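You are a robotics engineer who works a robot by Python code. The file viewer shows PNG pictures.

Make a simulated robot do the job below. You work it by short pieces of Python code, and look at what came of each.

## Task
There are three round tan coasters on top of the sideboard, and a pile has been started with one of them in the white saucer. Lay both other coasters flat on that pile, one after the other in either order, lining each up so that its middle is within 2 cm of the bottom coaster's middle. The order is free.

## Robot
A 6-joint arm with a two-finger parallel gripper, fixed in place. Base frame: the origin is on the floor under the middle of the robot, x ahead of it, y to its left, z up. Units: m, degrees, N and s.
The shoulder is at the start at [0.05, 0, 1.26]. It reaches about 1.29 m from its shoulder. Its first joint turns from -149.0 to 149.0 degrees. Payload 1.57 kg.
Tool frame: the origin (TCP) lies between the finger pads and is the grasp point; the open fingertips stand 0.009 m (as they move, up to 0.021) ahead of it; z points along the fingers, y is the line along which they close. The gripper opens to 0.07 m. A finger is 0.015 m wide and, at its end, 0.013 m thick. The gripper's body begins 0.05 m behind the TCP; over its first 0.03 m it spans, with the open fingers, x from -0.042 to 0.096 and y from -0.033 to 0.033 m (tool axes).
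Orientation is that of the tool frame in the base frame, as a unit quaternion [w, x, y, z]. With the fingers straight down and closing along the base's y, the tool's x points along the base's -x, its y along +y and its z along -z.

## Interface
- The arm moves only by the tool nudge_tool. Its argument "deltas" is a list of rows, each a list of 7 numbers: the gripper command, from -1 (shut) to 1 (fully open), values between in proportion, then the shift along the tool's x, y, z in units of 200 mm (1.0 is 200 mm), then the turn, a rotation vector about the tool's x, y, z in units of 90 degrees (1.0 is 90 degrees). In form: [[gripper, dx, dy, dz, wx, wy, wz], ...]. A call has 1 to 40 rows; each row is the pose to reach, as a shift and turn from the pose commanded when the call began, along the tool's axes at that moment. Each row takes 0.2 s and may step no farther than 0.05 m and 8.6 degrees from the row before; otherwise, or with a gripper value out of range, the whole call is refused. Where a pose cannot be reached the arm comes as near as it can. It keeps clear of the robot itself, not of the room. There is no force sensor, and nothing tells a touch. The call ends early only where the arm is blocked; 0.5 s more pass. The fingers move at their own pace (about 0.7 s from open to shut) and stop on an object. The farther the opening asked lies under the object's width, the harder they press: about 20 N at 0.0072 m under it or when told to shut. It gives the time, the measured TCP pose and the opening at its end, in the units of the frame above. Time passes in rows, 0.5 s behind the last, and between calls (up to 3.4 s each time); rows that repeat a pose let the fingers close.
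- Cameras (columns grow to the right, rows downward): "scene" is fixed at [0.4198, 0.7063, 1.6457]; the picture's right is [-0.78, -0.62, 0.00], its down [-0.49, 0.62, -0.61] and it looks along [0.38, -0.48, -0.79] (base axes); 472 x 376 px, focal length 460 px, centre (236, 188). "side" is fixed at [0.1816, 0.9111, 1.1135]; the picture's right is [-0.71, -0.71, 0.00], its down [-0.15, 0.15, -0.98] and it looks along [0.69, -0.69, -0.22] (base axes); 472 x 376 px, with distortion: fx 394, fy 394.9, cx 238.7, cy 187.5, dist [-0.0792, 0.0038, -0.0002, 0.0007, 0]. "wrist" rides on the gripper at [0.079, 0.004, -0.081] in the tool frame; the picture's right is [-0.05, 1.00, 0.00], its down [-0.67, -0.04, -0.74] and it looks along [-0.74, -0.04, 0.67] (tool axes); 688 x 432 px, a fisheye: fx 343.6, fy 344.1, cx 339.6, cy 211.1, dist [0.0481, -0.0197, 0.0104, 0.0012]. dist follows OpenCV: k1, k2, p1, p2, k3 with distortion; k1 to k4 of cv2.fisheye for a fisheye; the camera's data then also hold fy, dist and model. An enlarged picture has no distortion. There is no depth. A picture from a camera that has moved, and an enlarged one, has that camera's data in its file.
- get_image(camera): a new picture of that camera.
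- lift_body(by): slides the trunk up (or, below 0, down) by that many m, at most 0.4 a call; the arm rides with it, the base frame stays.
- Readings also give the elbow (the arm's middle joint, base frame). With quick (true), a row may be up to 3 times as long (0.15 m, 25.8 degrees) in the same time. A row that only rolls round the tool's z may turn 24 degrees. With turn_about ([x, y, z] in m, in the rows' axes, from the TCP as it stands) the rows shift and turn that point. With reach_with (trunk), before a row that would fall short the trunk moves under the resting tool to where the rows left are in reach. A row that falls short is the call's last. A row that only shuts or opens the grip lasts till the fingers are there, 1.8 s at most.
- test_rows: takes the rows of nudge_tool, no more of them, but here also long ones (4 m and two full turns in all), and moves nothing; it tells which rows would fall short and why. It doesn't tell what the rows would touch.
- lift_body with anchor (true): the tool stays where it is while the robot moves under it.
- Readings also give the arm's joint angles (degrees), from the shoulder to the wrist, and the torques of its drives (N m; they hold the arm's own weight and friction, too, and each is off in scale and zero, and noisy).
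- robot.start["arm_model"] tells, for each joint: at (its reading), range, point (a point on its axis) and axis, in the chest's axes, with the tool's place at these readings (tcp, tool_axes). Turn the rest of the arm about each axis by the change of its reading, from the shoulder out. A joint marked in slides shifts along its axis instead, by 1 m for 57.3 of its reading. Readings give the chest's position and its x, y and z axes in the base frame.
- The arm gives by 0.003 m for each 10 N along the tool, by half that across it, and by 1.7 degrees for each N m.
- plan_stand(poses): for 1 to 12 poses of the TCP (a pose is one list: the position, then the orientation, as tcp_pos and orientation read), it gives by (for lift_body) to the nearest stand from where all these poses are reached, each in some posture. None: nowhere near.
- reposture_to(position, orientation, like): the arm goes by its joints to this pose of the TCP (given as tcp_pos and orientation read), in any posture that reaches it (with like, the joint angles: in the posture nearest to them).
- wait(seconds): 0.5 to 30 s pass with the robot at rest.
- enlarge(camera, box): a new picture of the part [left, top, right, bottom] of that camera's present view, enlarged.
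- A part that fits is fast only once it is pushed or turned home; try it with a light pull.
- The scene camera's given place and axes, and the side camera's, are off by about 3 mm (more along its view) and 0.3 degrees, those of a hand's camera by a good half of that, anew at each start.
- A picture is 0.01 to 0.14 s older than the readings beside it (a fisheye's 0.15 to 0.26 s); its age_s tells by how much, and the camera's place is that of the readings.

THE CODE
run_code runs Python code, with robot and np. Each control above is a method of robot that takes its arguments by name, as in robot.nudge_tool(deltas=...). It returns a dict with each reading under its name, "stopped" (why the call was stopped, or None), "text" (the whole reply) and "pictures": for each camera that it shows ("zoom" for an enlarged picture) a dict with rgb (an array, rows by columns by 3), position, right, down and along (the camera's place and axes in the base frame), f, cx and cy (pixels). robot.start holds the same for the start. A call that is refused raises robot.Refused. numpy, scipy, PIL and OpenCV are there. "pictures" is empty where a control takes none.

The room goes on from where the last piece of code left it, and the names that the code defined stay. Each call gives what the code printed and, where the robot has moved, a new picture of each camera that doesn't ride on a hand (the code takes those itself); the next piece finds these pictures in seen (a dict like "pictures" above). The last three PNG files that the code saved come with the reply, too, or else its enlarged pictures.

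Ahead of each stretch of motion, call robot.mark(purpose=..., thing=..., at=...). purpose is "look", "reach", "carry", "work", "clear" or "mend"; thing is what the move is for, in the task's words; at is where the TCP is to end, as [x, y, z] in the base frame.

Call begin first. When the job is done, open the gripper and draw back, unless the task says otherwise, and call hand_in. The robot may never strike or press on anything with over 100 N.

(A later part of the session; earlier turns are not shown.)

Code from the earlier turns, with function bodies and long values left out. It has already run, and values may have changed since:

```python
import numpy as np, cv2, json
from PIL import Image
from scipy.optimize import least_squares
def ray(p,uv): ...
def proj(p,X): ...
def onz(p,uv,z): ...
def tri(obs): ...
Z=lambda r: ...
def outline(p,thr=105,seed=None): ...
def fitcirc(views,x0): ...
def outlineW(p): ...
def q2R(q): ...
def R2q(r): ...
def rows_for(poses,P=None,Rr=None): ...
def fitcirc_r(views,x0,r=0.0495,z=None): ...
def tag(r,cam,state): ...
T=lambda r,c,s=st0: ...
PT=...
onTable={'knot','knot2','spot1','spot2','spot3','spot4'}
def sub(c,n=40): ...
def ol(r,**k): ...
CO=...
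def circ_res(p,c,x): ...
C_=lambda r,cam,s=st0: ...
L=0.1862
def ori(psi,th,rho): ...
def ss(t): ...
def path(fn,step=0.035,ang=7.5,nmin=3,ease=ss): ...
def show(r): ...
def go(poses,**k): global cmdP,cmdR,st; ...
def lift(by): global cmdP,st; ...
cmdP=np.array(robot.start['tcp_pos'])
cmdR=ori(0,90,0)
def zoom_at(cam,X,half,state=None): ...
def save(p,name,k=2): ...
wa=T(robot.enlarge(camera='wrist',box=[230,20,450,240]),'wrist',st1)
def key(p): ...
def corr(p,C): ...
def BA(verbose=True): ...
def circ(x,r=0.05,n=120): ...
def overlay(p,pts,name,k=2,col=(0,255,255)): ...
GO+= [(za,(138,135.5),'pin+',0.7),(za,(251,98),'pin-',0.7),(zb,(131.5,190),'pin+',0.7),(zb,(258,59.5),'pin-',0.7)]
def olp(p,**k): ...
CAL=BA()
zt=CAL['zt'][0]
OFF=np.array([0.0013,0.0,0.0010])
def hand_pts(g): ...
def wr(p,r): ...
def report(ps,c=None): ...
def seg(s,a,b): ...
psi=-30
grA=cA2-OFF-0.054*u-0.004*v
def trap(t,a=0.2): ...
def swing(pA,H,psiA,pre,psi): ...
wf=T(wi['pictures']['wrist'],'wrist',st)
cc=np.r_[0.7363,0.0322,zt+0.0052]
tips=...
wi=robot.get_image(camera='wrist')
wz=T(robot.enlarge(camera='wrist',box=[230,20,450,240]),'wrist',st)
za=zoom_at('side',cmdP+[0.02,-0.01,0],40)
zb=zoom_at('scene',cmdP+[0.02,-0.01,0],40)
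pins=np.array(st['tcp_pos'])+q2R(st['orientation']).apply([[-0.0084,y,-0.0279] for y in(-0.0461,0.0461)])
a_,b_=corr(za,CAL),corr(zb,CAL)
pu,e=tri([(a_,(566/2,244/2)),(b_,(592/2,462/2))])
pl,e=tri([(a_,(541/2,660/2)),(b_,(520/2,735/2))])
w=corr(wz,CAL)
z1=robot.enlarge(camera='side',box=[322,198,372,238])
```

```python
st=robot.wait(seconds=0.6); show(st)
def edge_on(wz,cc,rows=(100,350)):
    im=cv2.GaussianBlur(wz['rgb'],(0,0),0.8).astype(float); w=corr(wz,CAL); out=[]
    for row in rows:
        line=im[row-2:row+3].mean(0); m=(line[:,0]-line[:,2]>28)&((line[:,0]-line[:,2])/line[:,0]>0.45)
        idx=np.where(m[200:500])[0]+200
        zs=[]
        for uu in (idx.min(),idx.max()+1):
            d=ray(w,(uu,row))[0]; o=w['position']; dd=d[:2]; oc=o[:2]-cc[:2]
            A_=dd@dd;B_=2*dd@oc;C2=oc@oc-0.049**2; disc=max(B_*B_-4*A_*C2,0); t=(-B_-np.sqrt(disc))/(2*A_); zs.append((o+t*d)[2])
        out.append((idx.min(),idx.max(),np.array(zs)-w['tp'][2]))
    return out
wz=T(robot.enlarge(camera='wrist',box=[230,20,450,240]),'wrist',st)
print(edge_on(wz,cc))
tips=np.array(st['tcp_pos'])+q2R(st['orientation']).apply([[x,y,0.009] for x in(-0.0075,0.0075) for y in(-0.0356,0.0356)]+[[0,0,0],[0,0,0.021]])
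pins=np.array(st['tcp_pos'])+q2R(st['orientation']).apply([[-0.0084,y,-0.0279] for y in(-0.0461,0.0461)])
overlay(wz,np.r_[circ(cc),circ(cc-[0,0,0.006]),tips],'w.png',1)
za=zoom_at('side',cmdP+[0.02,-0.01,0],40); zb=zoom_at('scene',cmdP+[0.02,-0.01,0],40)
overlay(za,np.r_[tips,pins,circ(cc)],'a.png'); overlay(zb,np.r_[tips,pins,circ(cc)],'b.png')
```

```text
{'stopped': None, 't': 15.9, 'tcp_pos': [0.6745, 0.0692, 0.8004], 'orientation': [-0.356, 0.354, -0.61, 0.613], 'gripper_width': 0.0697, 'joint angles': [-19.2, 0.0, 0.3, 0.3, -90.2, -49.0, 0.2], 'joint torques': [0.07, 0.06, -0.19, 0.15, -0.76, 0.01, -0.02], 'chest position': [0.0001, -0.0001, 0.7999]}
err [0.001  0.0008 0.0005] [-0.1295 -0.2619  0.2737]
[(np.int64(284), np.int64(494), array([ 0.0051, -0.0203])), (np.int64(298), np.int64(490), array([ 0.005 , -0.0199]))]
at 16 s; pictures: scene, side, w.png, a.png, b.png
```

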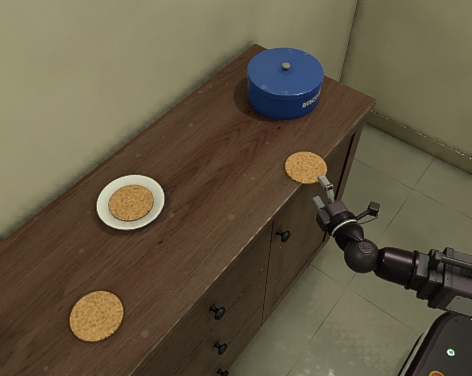

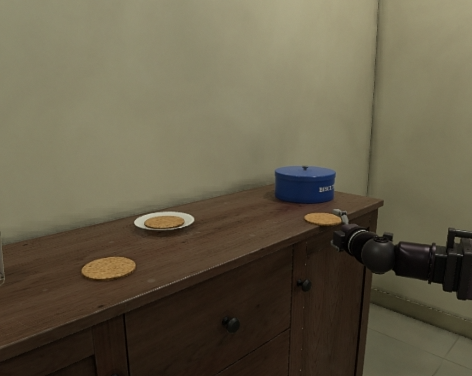

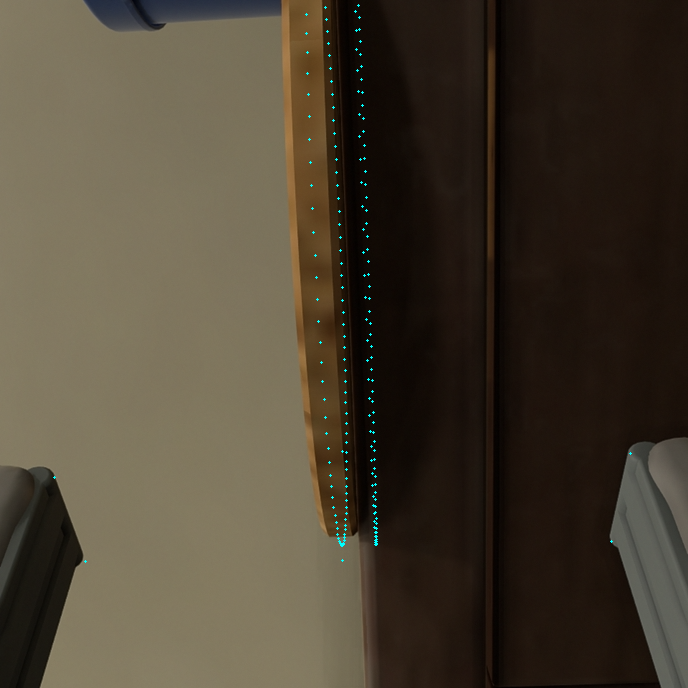

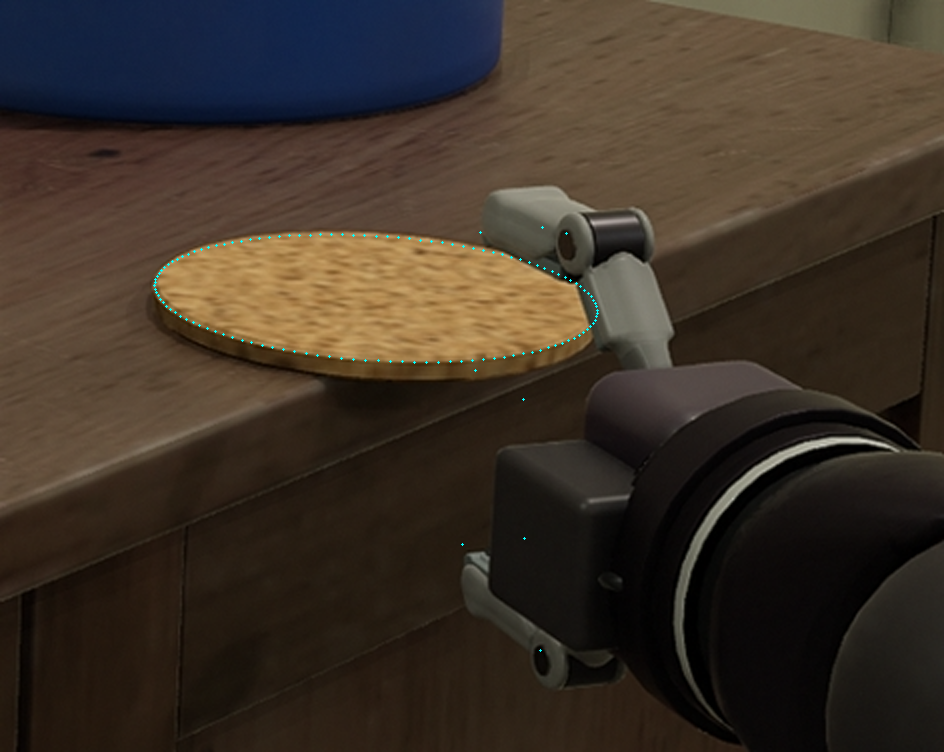

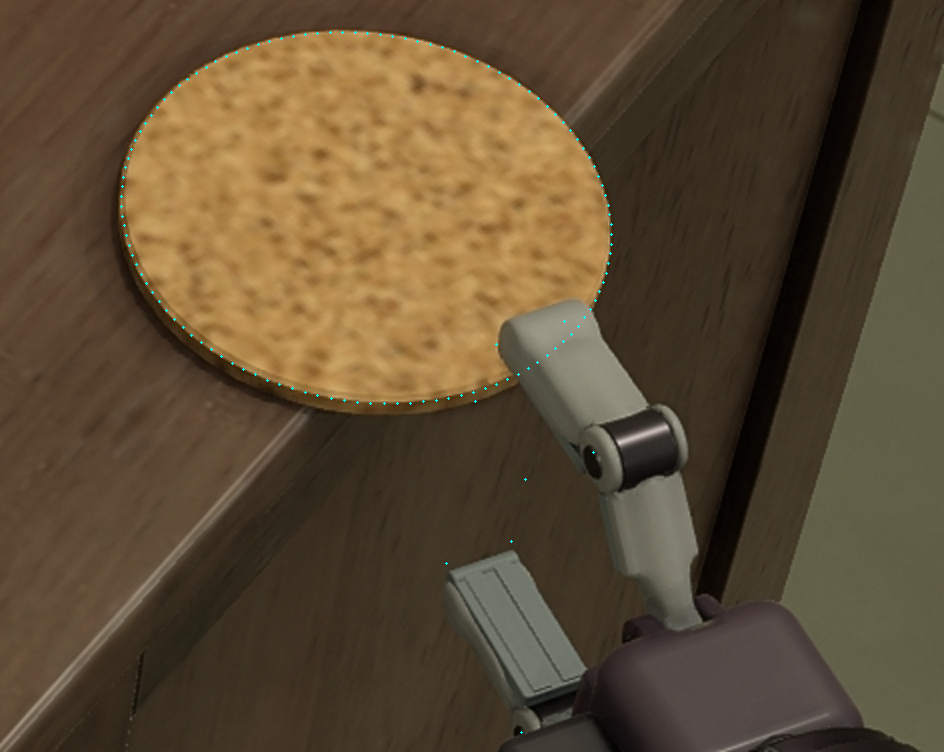

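```python
st3=st
for k in ('spot1','knot','spot2'): PT[k]=[o for o in PT[k] if not(o[0]['cam']=='wrist' and key(o[0])==key(wa))]
CO['A']=CO['A'][:3]
import inspect
GO+= [(za,(566/2,245/2),'pin-b',0.7),(za,(541/2,661/2),'pin+b',0.7),(zb,(592/2,462/2),'pin-b',0.7)]
EO=[(wz,(284,100),1),(wz,(298,350),1),(wz,(341,100),0),(wz,(350,350),0)]   # edge-on views of coaster A2: top / bottom
def BA(verbose=True):
    V={'scene':np.zeros(6),'side':np.zeros(6),'wrist':np.zeros(6),'zt':np.array([0.796]),'th':np.array([0.005]),'r':np.array([0.05]),
       'pin':np.array([0.0084,0.046,-0.0277]),'ctip':np.array([0.0075,0.0348,0.009])}
    sts=sorted({key(g[0]) for g in GO}|{key(p) for o in CO.values() for p,c in o if p['cam']=='wrist'})
    for k in sts: V[k]=np.zeros(6)
    for k,o in PT.items(): V['p_'+k]=tri([(p,uv) for p,uv,s in o])[0]
    for k,o in CO.items():
        V['c_'+k]=onz(corr(o[0][0],CAL),o[0][1].mean(0),0.813 if k[0]=='S' else 0.801)[0]
    keys=list(V); sz=np.cumsum([0]+[len(V[k]) for k in keys])
    un=lambda x:{k:x[sz[i]:sz[i+1]] for i,k in enumerate(keys)}
    def res(x,det=False):
        v=un(x); out={}
        for c in ('scene','side'): out['pr'+c]=np.r_[v[c][:3]/0.003,v[c][3:]/np.radians(0.3)]
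        out['prw']=np.r_[v['wrist'][:3]/0.0018,v['wrist'][3:]/np.radians(0.18)]
        for k in sts: out[k]=np.r_[v[k][:3]/0.0007,v[k][3:]/np.radians(0.1)]
        out['prt']=(v['ctip']-[0.0072,0.0348,0.009])/[0.0007,0.0005,0.001]
        out['th']=(v['th']-0.0058)/0.0003
        for k,o in PT.items():
            out[k]=np.concatenate([(proj(corr(p,v),v['p_'+k])[0]-uv)/s for p,uv,s in o])
            if k in onTable: out[k+'z']=(v['p_'+k][2:]-v['zt'])/0.0002
        g=[]
        for p,uv,f,s in GO:
            if f[:3]=='pin': L_=v['pin']*[-1 if f[-1]=='b' else 1,1 if f[3]=='+' else -1,1]
            else: L_=v['ctip']*[1 if f[1]=='+' else -1,1 if f[2]=='+' else -1,1]
            q=corr(p,v); g.append((proj(q,q['tp']+q['tR'].apply(L_))[0]-uv)/s)
        out['g']=np.concatenate(g)
        for k,o in CO.items():
            xx=np.r_[v['c_'+k],v['r']]
            for i,(p,c) in enumerate(o): out[k+'_'+str(i)]=circ_res(corr(p,v),c,xx)/2.5
            if k[0]!='S': out[k+'z']=(xx[2:3]-v['zt']-v['th'])/0.0003
        e=[]
        for p,uv,top in EO:
            if not top: continue
            w=corr(p,v); d=ray(w,uv)[0]; o=w['position']; dd=d[:2]; oc=o[:2]-v['c_A2'][:2]
            A_=dd@dd;B_=2*dd@oc;C2=oc@oc-0.049**2; t=(-B_-np.sqrt(max(B_*B_-4*A_*C2,0)))/(2*A_); e.append(((o+t*d)[2]-v['c_A2'][2])/0.0003)
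        out['eo']=np.array(e)
        return out if det else np.concatenate(list(out.values()))
    s=least_squares(res,np.concatenate([V[k] for k in keys]),x_scale=0.001,loss='soft_l1')
    v=un(s.x); cov=np.linalg.inv(s.jac.T@s.jac); sd=un(np.sqrt(np.diag(cov)))
    if verbose:
        for k in keys:
            if k[:2]!='p_': print(k,v[k],'+-',sd[k])
        print({k:round(float(np.sqrt(np.mean(a**2))),2) for k,a in res(s.x,True).items()})
        for k in sts:
            a=np.zeros(len(s.x)); a[sz[keys.index(k)]+2]=1; a[sz[keys.index('zt')]]=-1; a[sz[keys.index('ctip')]+2]=-1
            print(k,'tip gap if vertical',float(k.split('_')[3])+a@s.x,'+-',np.sqrt(a@cov@a))
    return v
CAL=BA(); zt=CAL['zt'][0]
```

```text
scene [ 0.002  -0.0034  0.0012 -0.0007  0.0008  0.0002] +- [0.0018 0.0022 0.0021 0.0015 0.0016 0.0017]
side [ 0.001  -0.0024  0.001   0.0016  0.0024  0.0006] +- [0.0019 0.0023 0.0015 0.0009 0.0014 0.0018]
wrist [ 0.0012  0.0005 -0.0002  0.0005 -0.0016 -0.0009] +- [0.0004 0.0002 0.0007 0.0015 0.0021 0.0018]
zt [0.7988] +- [0.0009]
th [0.0057] +- [0.0003]
r [0.0498] +- [0.0001]
pin [ 0.0083  0.0459 -0.0286] +- [0.0003 0.0002 0.0007]
ctip [0.0075 0.0354 0.008 ] +- [0.0002 0.0003 0.0007]
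st_0.6722_-0.0600_1.0729 [-0.0001  0.0005  0.001  -0.0002 -0.0008  0.0004] +- [0.0005 0.0006 0.0009 0.0014 0.0018 0.0015]
st_0.6745_0.0692_0.8004 [ 0.0001  0.0001 -0.0008 -0.      0.0003 -0.    ] +- [0.0006 0.0006 0.0009 0.0017 0.0017 0.0017]
st_0.7799_0.0330_0.8079 [-0.0001 -0.0006  0.0007 -0.0001  0.      0.    ] +- [0.0005 0.0006 0.0008 0.0017 0.0017 0.0016]
st_0.8489_0.0318_0.8160 [ 0.      0.0002 -0.0017 -0.0002  0.0003 -0.0002] +- [0.0005 0.0005 0.0009 0.0016 0.0018 0.0016]
c_A [0.7924 0.0329 0.8043] +- [0.0006 0.0006 0.0009]
c_S [0.982  0.3709 0.8162] +- [0.001 0.001 0.001]
c_B [0.8458 0.5941 0.8046] +- [0.0011 0.0013 0.0009]
c_A2 [0.7359 0.0324 0.8047] +- [0.0006 0.0006 0.0009]
{'prscene': 0.57, 'prside': 0.44, 'prw': 0.39, 'st_0.6722_-0.0600_1.0729': 0.69, 'st_0.6745_0.0692_0.8004': 0.45, 'st_0.7799_0.0330_0.8079': 0.53, 'st_0.8489_0.0318_0.8160': 1.01, 'prt': 0.92, 'th': 0.27, 'corner': 0.13, 'knot': 0.35, 'knotz': 0.08, 'knot2': 0.6, 'knot2z': 0.1, 'spot1': 0.1, 'spot1z': 0.02, 'spot2': 0.41, 'spot2z': 0.1, 'spot3': 0.14, 'spot3z': 0.08, 'spot4': 0.12, 'spot4z': 0.02, 'g': 0.69, 'A_0': 0.18, 'A_1': 0.26, 'A_2': 0.57, 'Az': 0.85, 'S_0': 0.22, 'S_1': 0.2, 'S_2': 0.26, 'B_0': 0.12, 'B_1': 0.31, 'Bz': 0.02, 'A2_0': 0.43, 'A2_1': 0.39, 'A2z': 0.4, 'eo': 0.14}
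st_0.6722_-0.0600_1.0729 tip gap if vertical 0.26702705071829236 +- 0.000837740088313978
st_0.6745_0.0692_0.8004 tip gap if vertical -0.007227592754777468 +- 0.000816977541407791
st_0.7799_0.0330_0.8079 tip gap if vertical 0.0016869774150003458 +- 0.0006642175532597181
st_0.8489_0.0318_0.8160 tip gap if vertical 0.007416481776554185 +- 0.0005301266224557265
at 16 s; pictures: none, as the robot has not moved
```

```python
H=cmdP[2]; p0=cmdP.copy()
def f(s):
    th=-0.83*s; return (1-1.5*s,np.r_[p0[:2]+(grA[:2]-p0[:2])*s,H-L*np.sin(np.radians(th))],ori(psi,th,-90))
ps=[f(s) for s in (0.2,0.55,0.87,1.0)]
ps+=[(-1,ps[-1][1],ps[-1][2])]
robot.mark(purpose='reach',thing='near coaster',at=[float(x) for x in ps[-1][1]])
go(ps)
wi=robot.get_image(camera='wrist'); wf=T(wi['pictures']['wrist'],'wrist',st); save(wf,'w.png',1)
za=zoom_at('side',cmdP+[0.02,-0.01,0],40); zb=zoom_at('scene',cmdP+[0.02,-0.01,0],40)
save(za,'a.png'); save(zb,'b.png')
```

```text
{'stopped': None, 't': 17.4, 'tcp_pos': [0.6894, 0.0567, 0.8039], 'orientation': [-0.356, 0.352, -0.607, 0.617], 'gripper_width': 0.0059, 'joint angles': [-17.3, 0.0, 0.6, 0.6, -91.3, -47.1, 0.7], 'joint torques': [-0.12, 0.05, -0.24, -0.02, -0.76, 0.01, -0.01], 'chest position': [0.0001, -0.0001, 0.8003]}
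err [0.0029 0.0013 0.0013] [-0.1253  0.0332  0.092 ]
at 17 s; pictures: scene, side, w.png, a.png, b.png
```

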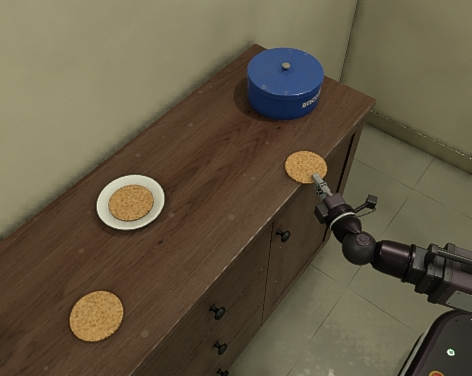

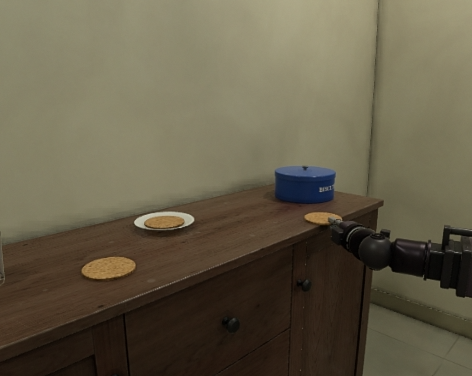

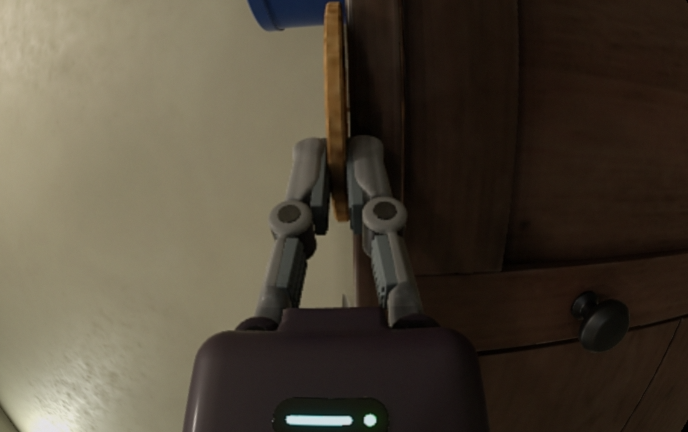

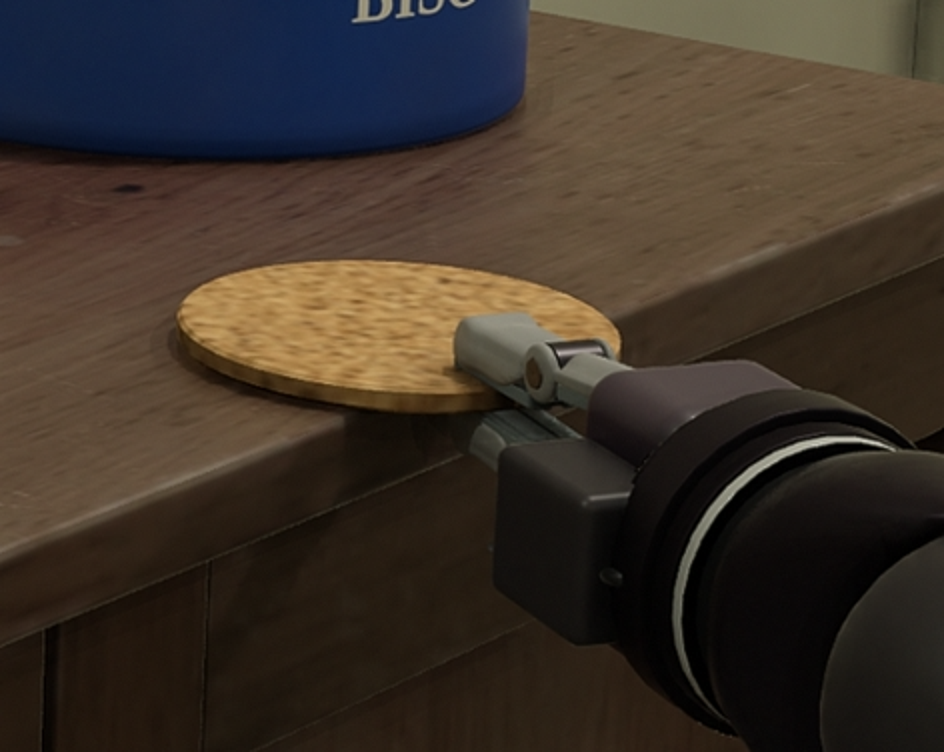

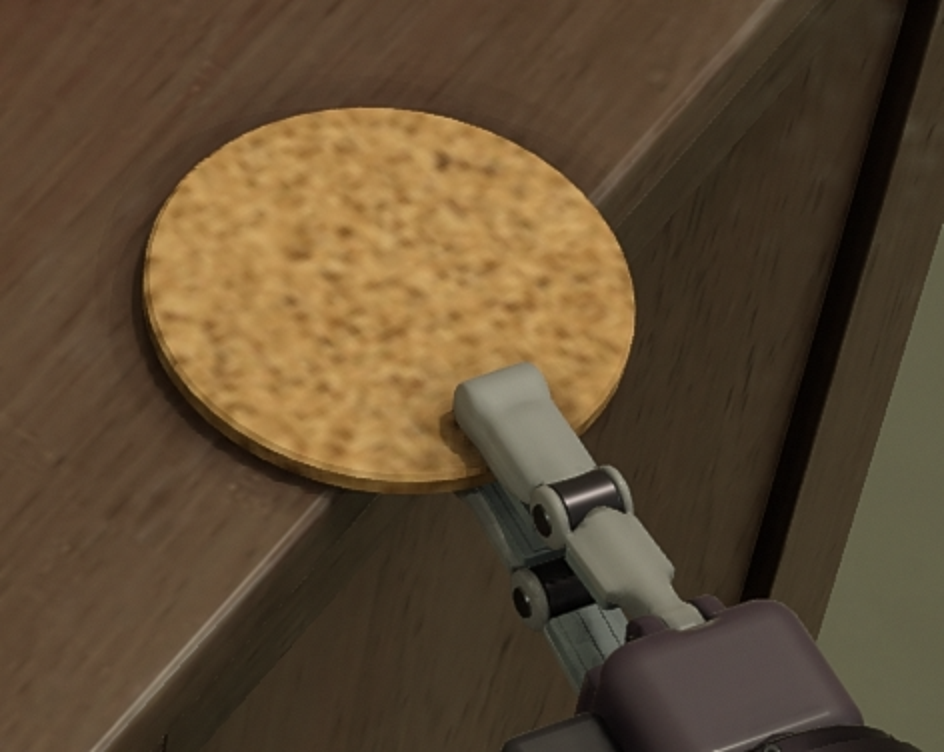

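```python
cS=CAL['c_S'].copy(); zp=cS[2]+0.0004
cT=cmdR.inv().apply(np.r_[CAL['c_A2'][:2],cmdP[2]+OFF[2]]-(cmdP+OFF+[0.0005,0.0005,0])); cT[1]=0
print('coaster centre in tool',cT)
Hn=0.9947
def lowpt(cT): return cT+[0,0.003,0.049]
def place_pose(th,psi,tgt,cT,Hc):
    r=ori(psi,th,-90); e=r.apply(lowpt(cT))
    return np.r_[tgt[:2]-e[:2]-OFF[:2],Hc-L*np.sin(np.radians(th))],r
psiP=0
uP=np.array([np.cos(np.radians(psiP)),np.sin(np.radians(psiP)),0])
tgt=cS+uP*(0.049-0.003)
for th in (33,35,36,37,38):
    p,r=place_pose(th,psiP,tgt,cT,Hn); print(th,p,(p+OFF+r.apply(lowpt(cT)))[2]-zp)
robot.mark(purpose='carry',thing='near coaster',at=[float(x) for x in place_pose(37.7,psiP,tgt,cT,Hn)[0]])
lift(Hn-H); H=Hn
p0=cmdP.copy(); p1,r1_=place_pose(35,psiP,tgt,cT,H)
def f(s):
    th=-0.83+(35.83)*seg(s,0.15,1.0)
    return (-1,np.r_[p0[:2]+(p1[:2]-p0[:2])*s,H-L*np.sin(np.radians(th))],ori(psi+(psiP-psi)*s,th,-90))
ps=path(f,step=0.04,ang=7.5); print(len(ps)); 
print([round(float((p+r.apply(lowpt(cT)))[2]),3) for g,p,r in ps])
go(ps)
wi=robot.get_image(camera='wrist'); wf=T(wi['pictures']['wrist'],'wrist',st); save(wf,'w.png',1)
za=zoom_at('side',cS+[-0.02,0,0.02],44); zb=zoom_at('scene',cS+[-0.02,0,0.02],44)
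def held(cT,s=None,y=-0.003,r=0.049):
    s=s or st; a=np.linspace(0,2*np.pi,90)
    return np.array(s['tcp_pos'])+q2R(s['orientation']).apply(cT+np.c_[r*np.cos(a),0*a+y,r*np.sin(a)])
overlay(za,np.r_[held(cT),circ(cS)],'a.png'); overlay(zb,np.r_[held(cT),circ(cS)],'b.png')
```

```text
coaster centre in tool [-0.0034  0.      0.0529]
33 [0.9429 0.3675 0.8933] 0.01964651182252053
35 [0.945  0.3675 0.8879] 0.011367211403096489
36 [0.946  0.3675 0.8853] 0.00730357024446604
37 [0.9471 0.3675 0.8826] 0.003292257406726451
38 [0.9483 0.3675 0.8801] -0.0006655052253735638
{'stopped': None, 't': 20.0, 'tcp_pos': [0.6872, 0.0551, 0.9986], 'orientation': [-0.356, 0.352, -0.607, 0.617], 'gripper_width': 0.0059, 'joint angles': [-17.3, 0.0, 0.6, 0.6, -91.2, -47.1, 0.7], 'joint torques': [0.15, 0.07, -0.37, -0.12, -0.85, 0.02, 0.03], 'chest position': [-0.0004, 0.0003, 0.9974]}
err [ 0.0007 -0.0003  0.0012] [-0.1253  0.0332  0.092 ]
17
[0.996, 0.996, 0.996, 0.996, 0.993, 0.984, 0.966, 0.943, 0.917, 0.89, 0.868, 0.85, 0.838, 0.831, 0.828, 0.827, 0.827]
{'stopped': None, 't': 23.7, 'tcp_pos': [0.9478, 0.3682, 0.8903], 'orientation': [-0.326, 0.628, -0.627, 0.326], 'gripper_width': 0.0059, 'joint angles': [-26.2, 0.0, 10.0, 10.0, -32.1, -42.8, -49.6], 'joint torques': [0.51, 0.08, -0.47, -0.19, -0.31, 0.81, -0.03], 'chest position': [-0.0002, 0.0003, 0.997]}
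err [0.0028 0.0007 0.0024] [-0.0374  0.0943  0.0719]
at 24 s; pictures: scene, side, w.png, a.png, b.png
```

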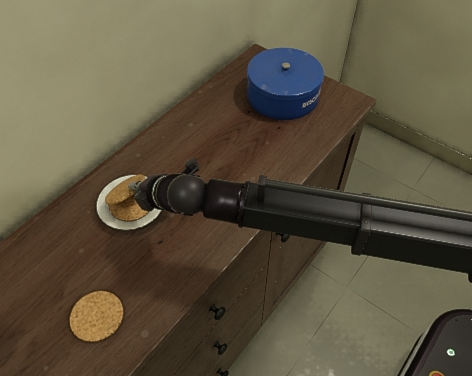

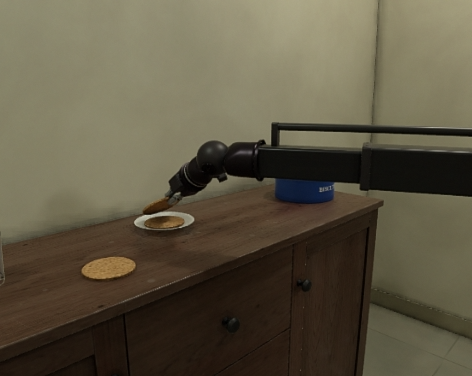

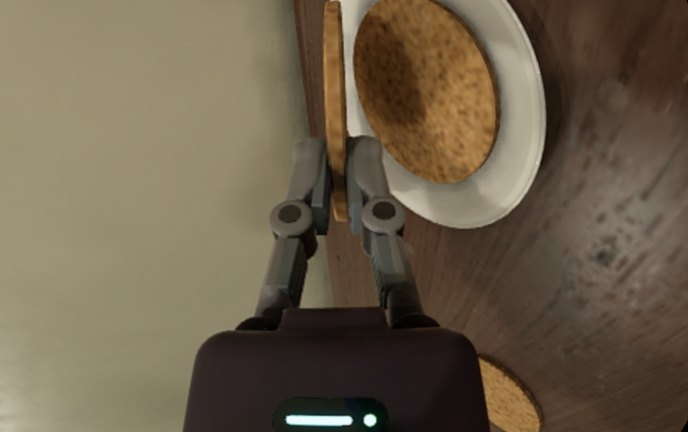

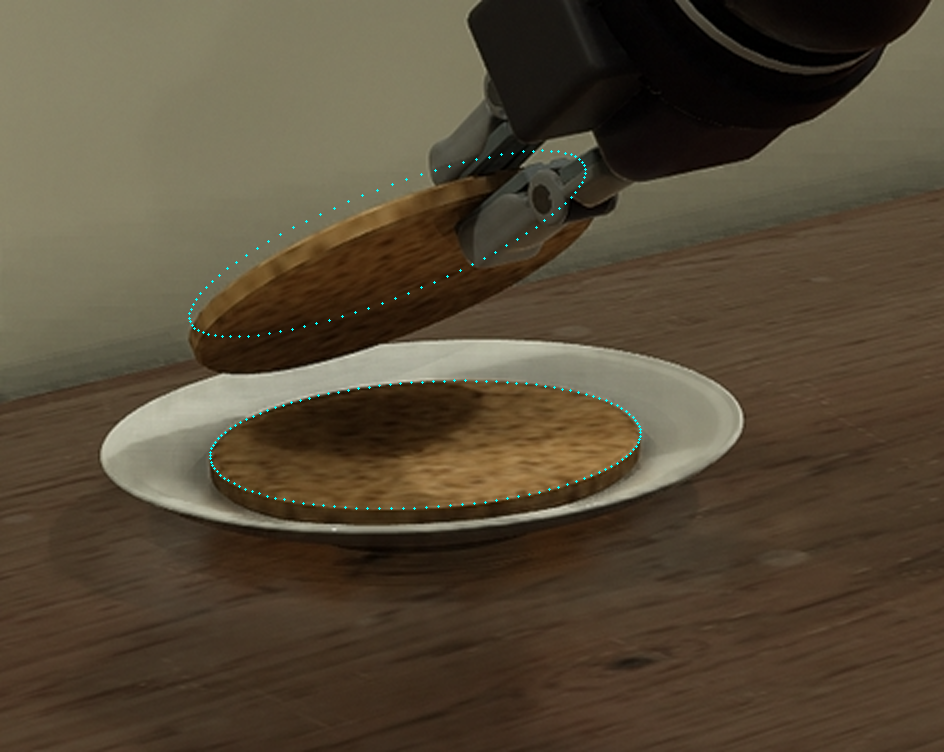

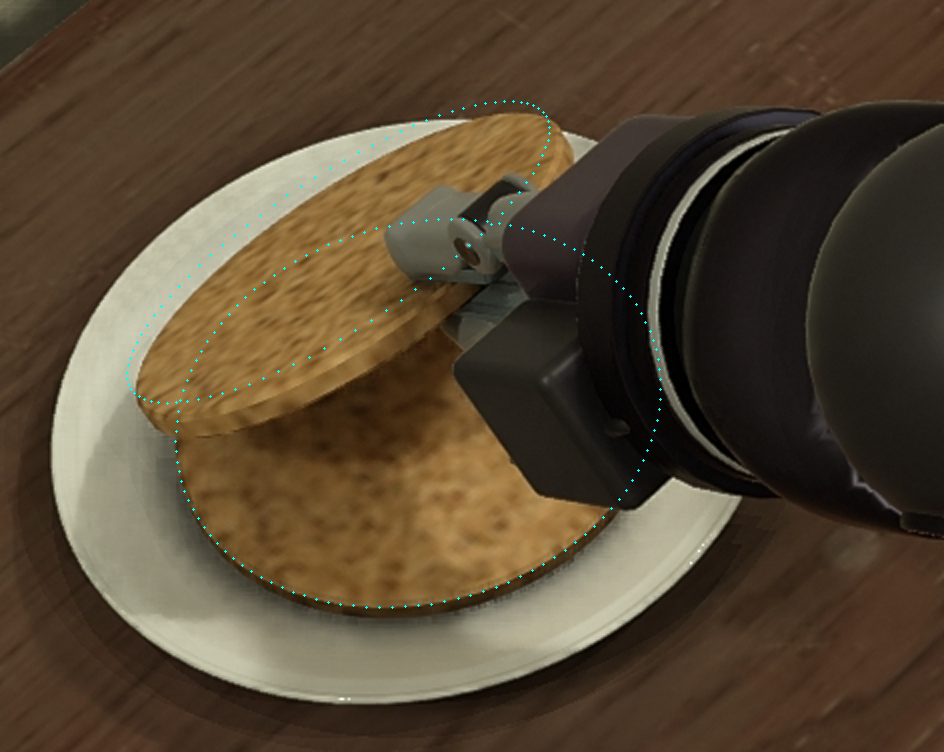

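```python
a_,b_=corr(za,CAL),corr(zb,CAL)
Rm=q2R(st['orientation']); Pm=np.array(st['tcp_pos'])
pu,e=tri([(a_,(492/2,92/2)),(b_,(465/2,251/2))]); print('upper pin',pu,e,'tool',Rm.inv().apply(pu-Pm))
# silhouette fit of held coaster
def sil_fit(views,cT0,Rm,Pm):
    a=np.linspace(0,2*np.pi,180)
    def res(x):
        pts=np.concatenate([np.c_[r*np.cos(a),0*a+y,r*np.sin(a)] for y,r in((-0.003,0.049),(-0.002,0.05),(0.002,0.05),(0.003,0.049))])
        X=Pm+Rm.apply(pts+cT0)+x; out=[]
        for p,uv in views:
            U=proj(p,X).astype(np.float32); h=cv2.convexHull(U)
            out+=[cv2.pointPolygonTest(h,(float(q[0]),float(q[1])),True) for q in uv]
        return np.array(out)
    s=least_squares(res,np.zeros(3)+1e-4,diff_step=None,x_scale=0.001,jac=lambda x:np.stack([(res(x+d)-res(x-d))/4e-4 for d in np.eye(3)*2e-4],1))
    return s.x,res(s.x)
sv=np.array([(189,340),(205,296),(250,262),(320,226),(400,194),(222,373),(300,366),(400,335),(500,290),(575,240)])/2
bv=np.array([(136,388),(165,325),(240,250),(330,182),(430,132),(520,113),(572,150),(190,437),(280,413),(380,365)])/2
dx,e=sil_fit([(a_,sv),(b_,bv)],cT,Rm,Pm); print('shift',dx,e)
low=Pm+Rm.apply(lowpt(cT))+dx; print('low point',low,'rel. pile centre/top',low-np.r_[cS[:2],zp])
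wz=T(robot.enlarge(camera='wrist',box=[310,0,550,240]),'wrist',st)
overlay(wz,np.r_[held(cT),circ(cS,0.0498)],'w.png',2)
```

```text
upper pin [0.94   0.3773 0.9087] [np.float64(0.0006048384750548134), np.float64(0.0006048384750550418)] tool [-0.0091 -0.0105 -0.0169]
shift [-0.0013  0.0002 -0.0026] [-0.7985 -2.5499 -2.0205 -0.8725 -0.344  -1.9404 -1.2656 -0.6122 -0.56   -0.5173  1.7331  1.3615  1.3726 -0.3638 -0.2356  0.1278 -0.4354  0.429
  1.7366  0.252 ]
low point [1.0282 0.3719 0.8266] rel. pile centre/top [0.0461 0.0009 0.01  ]
at 24 s; pictures: w.png
```

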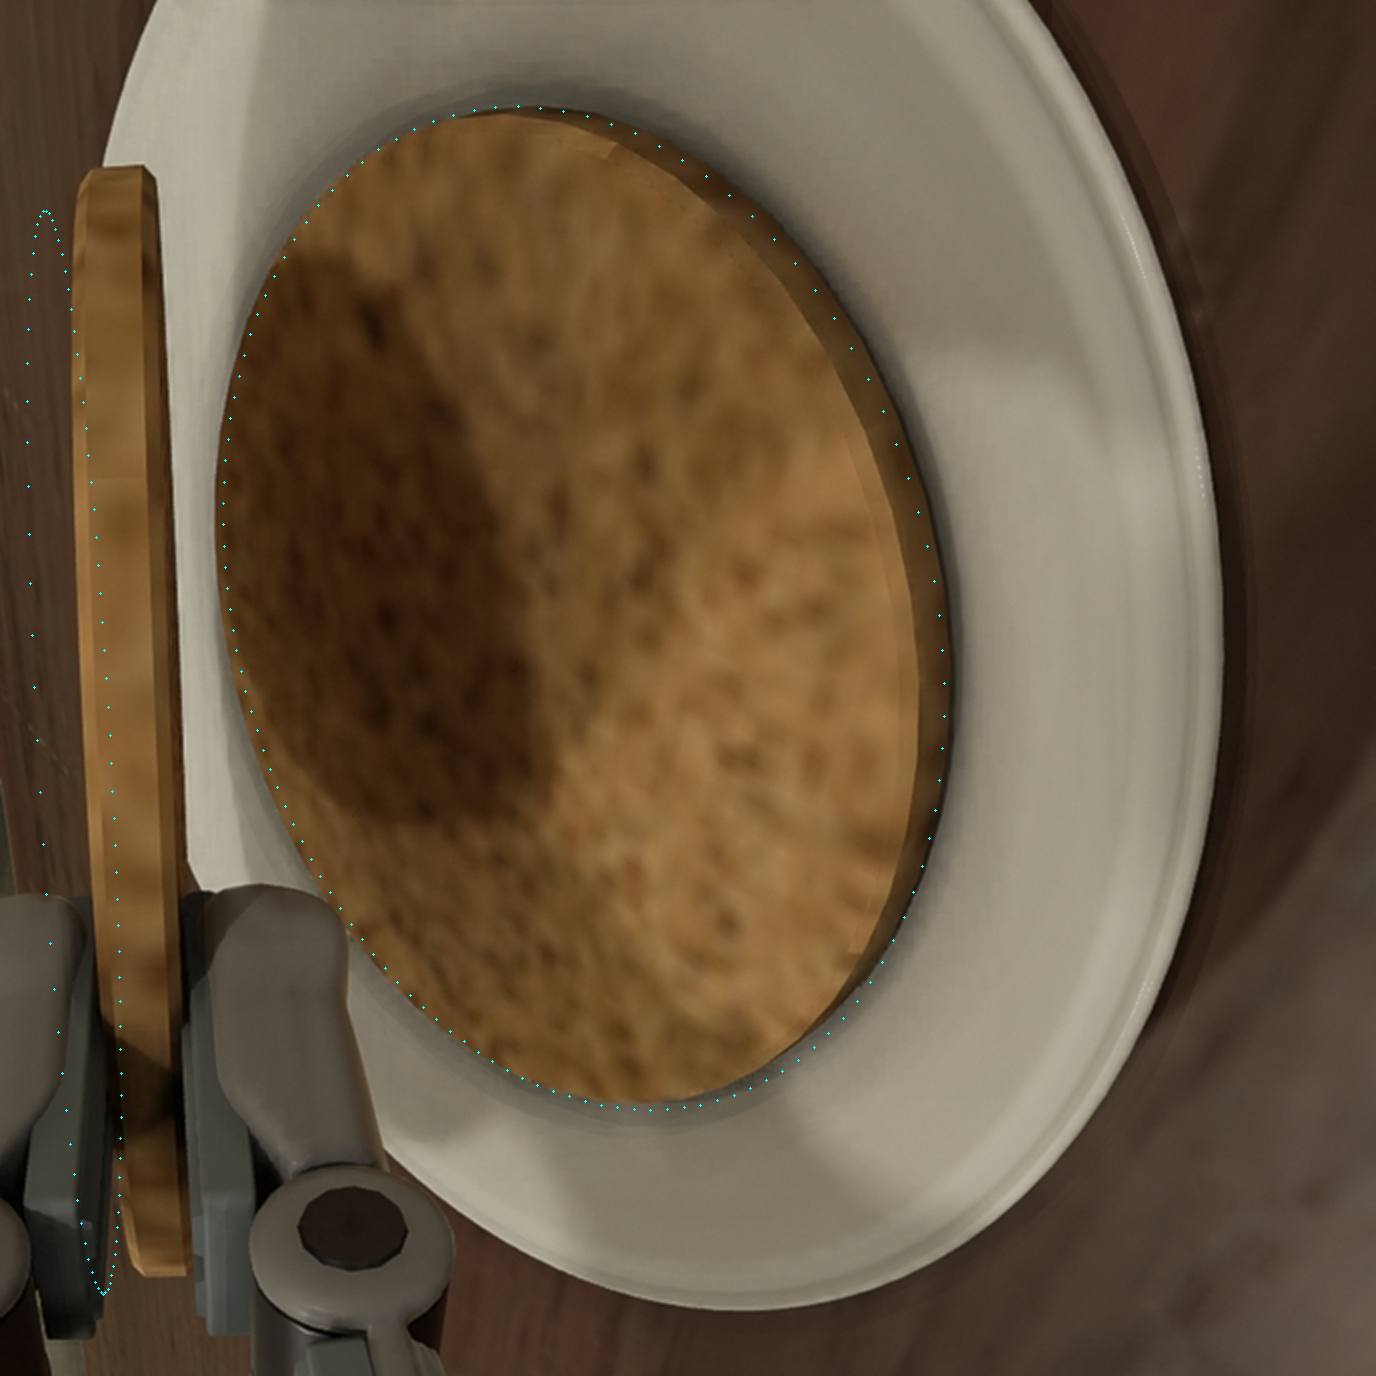

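```python
def laydown(p_now,th_now,gap,dfwd,dlat,psi,cT,H,sag=0.002,w1=0.026,clear=0.0075):
    u=np.array([np.cos(np.radians(psi)),np.sin(np.radians(psi)),0]); v=np.array([-u[1],u[0],0])
    lp=lowpt(cT); S=lambda t:np.sin(np.radians(t)); C=lambda t:np.cos(np.radians(t))
    He=gap+(L+lp[2])*S(th_now)+(0.003+sag)*C(th_now)      # wrist height over the pile
    from scipy.optimize import brentq
    th0=brentq(lambda t:He-(L+lp[2])*S(t)-(0.003+sag)*C(t)-0.0006,10,60)
    ext=0.020
    th1=brentq(lambda t:He-(L+ext)*S(t)-(w1/2+0.013+sag)*C(t)-clear,20,70)
    E=p_now+u*(lp[2]*C(th_now)-(0.003+sag)*S(th_now)+dfwd)+v*dlat
    def pose(th,fwd,g): 
        p=E+u*fwd; return (g,np.r_[p[:2],H-L*S(th)],ori(psi,th,-90))
    f0=-(lp[2]*C(th0)-(0.003+sag)*S(th0)); fn=-(lp[2]*C(th_now)-(0.003+sag)*S(th_now))
    out=[]
    for s in (0.5,0.88,1.0):
        th=th_now+(th0-th_now)*s; g,p,r=pose(th,-(lp[2]*C(th)-(0.003+sag)*S(th)),-1)
        p[:2]-=(1-s)*(u*dfwd+v*dlat)[:2]; out.append((g,p,r))
    g1=w1/0.035-1
    out.append(pose(th0,f0,-1)); out.append(pose(th0,f0,g1))
    d0=lp[2]-0.098+0.002
    for s in (0.08,0.25,0.48,0.72,0.9,1.0):
        th=th0+(th1-th0)*s; d=d0+(ext-d0)*s**1.3
        h=He-(L+d)*S(th)-(w1/2+sag)*C(th); be=np.arcsin(h/0.098)
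        out.append(pose(th,-0.098*np.cos(be)-d*C(th)+(w1/2+sag)*S(th),g1))
        last=-0.098*np.cos(be)-d*C(th)+(w1/2+sag)*S(th)
    for b,dt in ((0.005,0),(0.011,-0.3),(0.016,-1.0)): out.append(pose(th1+dt,last-b,g1))
    print('th0 %.1f th1 %.1f'%(th0,th1))
    return out,th1-1.0
ps,thE=laydown(cmdP.copy(),35,0.0095,-0.001,-0.0005,psiP,cT,H)
for g,p,r in ps: print(round(g,2),p)
print(robot.test_rows(deltas=rows_for(ps))['text'])
```

```text
th0 37.2 th1 47.7
-1 [0.9457 0.3672 0.885 ]
-1 [0.9463 0.3671 0.8828]
-1 [0.9464 0.367  0.8821]
-1 [0.9464 0.367  0.8821]
-0.26 [0.9464 0.367  0.8821]
-0.26 [0.9435 0.367  0.8799]
-0.26 [0.9397 0.367  0.8754]
-0.26 [0.9347 0.367  0.8695]
-0.26 [0.9301 0.367  0.8636]
-0.26 [0.9271 0.367  0.8593]
-0.26 [0.9256 0.367  0.857 ]
-0.26 [0.9206 0.367  0.857 ]
-0.26 [0.9146 0.367  0.8576]
-0.26 [0.9096 0.367  0.8592]
every row is in reach
at 24 s; pictures: scene, side
```

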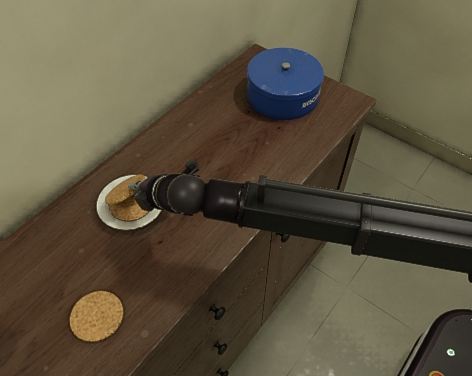

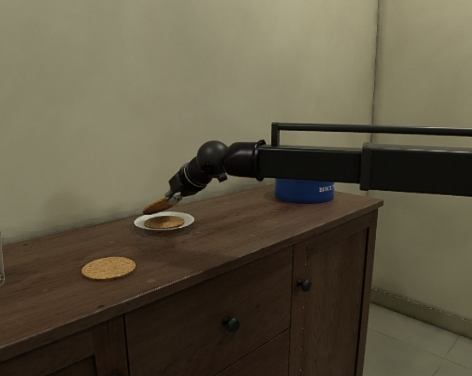

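```python
psA=ps
robot.mark(purpose='carry',thing='near coaster',at=[float(x) for x in psA[2][1]])
go(psA[:3])
wz=T(robot.enlarge(camera='wrist',box=[310,0,550,240]),'wrist',st); save(wz,'w.png',1)
za=zoom_at('side',cS+[0,0,0.01],40); zb=zoom_at('scene',cS+[0,0,0.01],40)
save(za,'a.png'); save(zb,'b.png')
```

```text
{'stopped': None, 't': 24.7, 'tcp_pos': [0.9478, 0.3668, 0.8828], 'orientation': [-0.315, 0.634, -0.633, 0.313], 'gripper_width': 0.0059, 'joint angles': [-26.0, 0.0, 10.2, 10.2, -29.7, -44.2, -51.3], 'joint torques': [0.65, 0.05, -0.11, 0.16, -0.31, 0.67, -0.04], 'chest position': [-0.0003, 0.0003, 0.997]}
err [ 0.0014 -0.0002  0.0007] [0.1092 0.0497 0.1446]
at 25 s; pictures: scene, side, w.png, a.png, b.png
```

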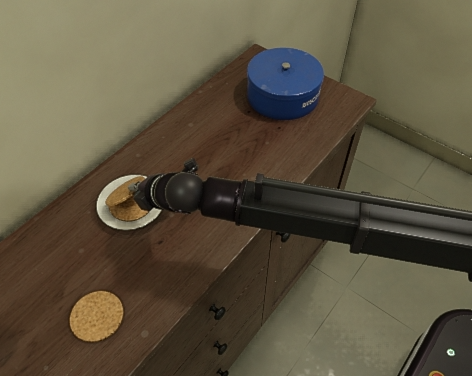

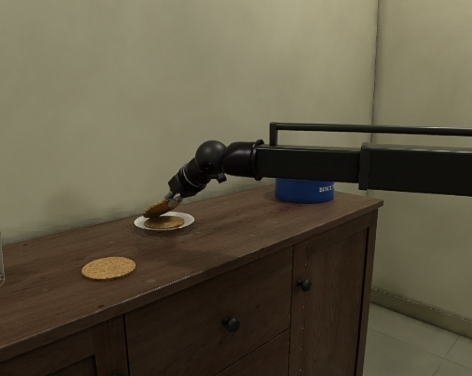

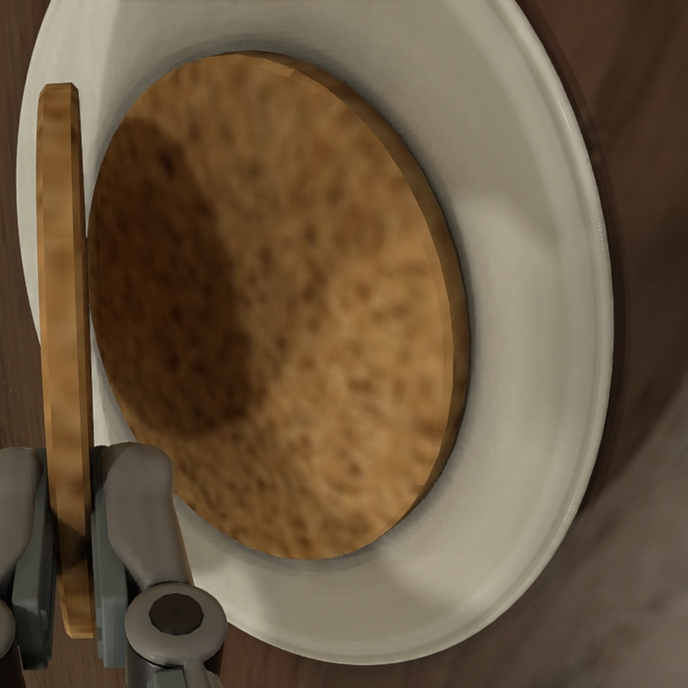

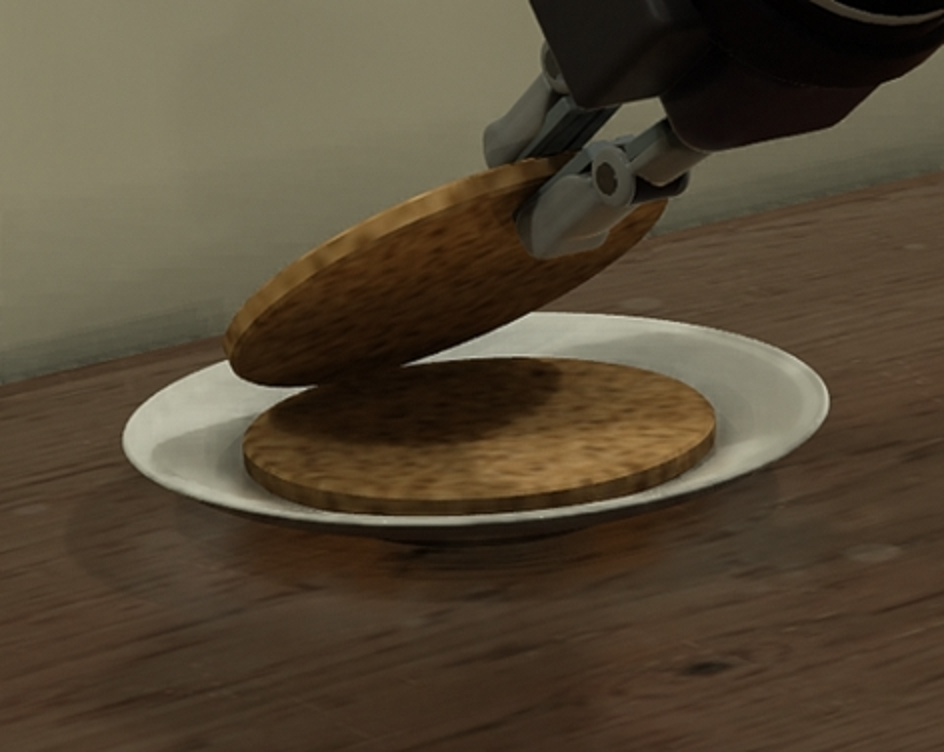

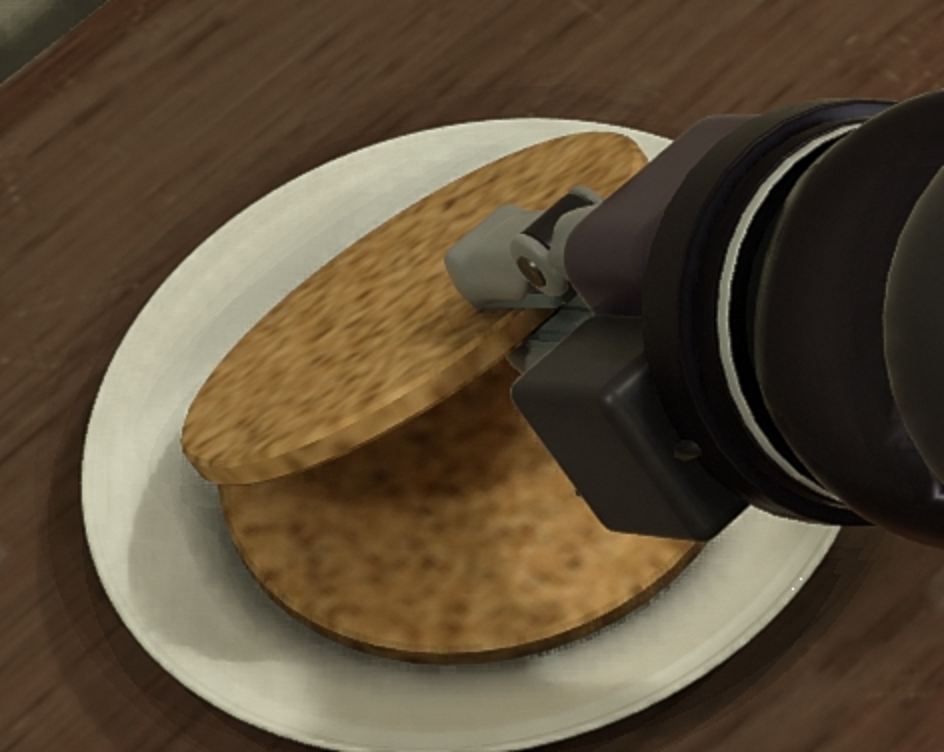

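```python
robot.mark(purpose='clear',thing='near coaster',at=[float(x) for x in psA[-1][1]])
go(psA[4:])
wi=robot.get_image(camera='wrist'); wf=T(wi['pictures']['wrist'],'wrist',st); save(wf,'w.png',1)
za=zoom_at('side',cS+[0,0,0.01],40); zb=zoom_at('scene',cS+[0,0,0.01],40)
overlay(za,circ(cS+[0,0,0.006]),'a.png'); overlay(zb,circ(cS+[0,0,0.006]),'b.png')
```

```text
{'stopped': None, 't': 27.5, 'tcp_pos': [0.913, 0.3683, 0.8597], 'orientation': [-0.259, 0.658, -0.657, 0.261], 'gripper_width': 0.0261, 'joint angles': [-26.6, 0.0, 9.8, 9.8, -22.9, -52.3, -55.6], 'joint torques': [0.85, 0.05, -0.26, 0.01, -0.31, 0.68, -0.03], 'chest position': [-0.0003, 0.0003, 0.997]}
err [0.0034 0.0013 0.0005] [-0.1805  0.1455  0.0155]
at 28 s; pictures: scene, side, w.png, a.png, b.png
```

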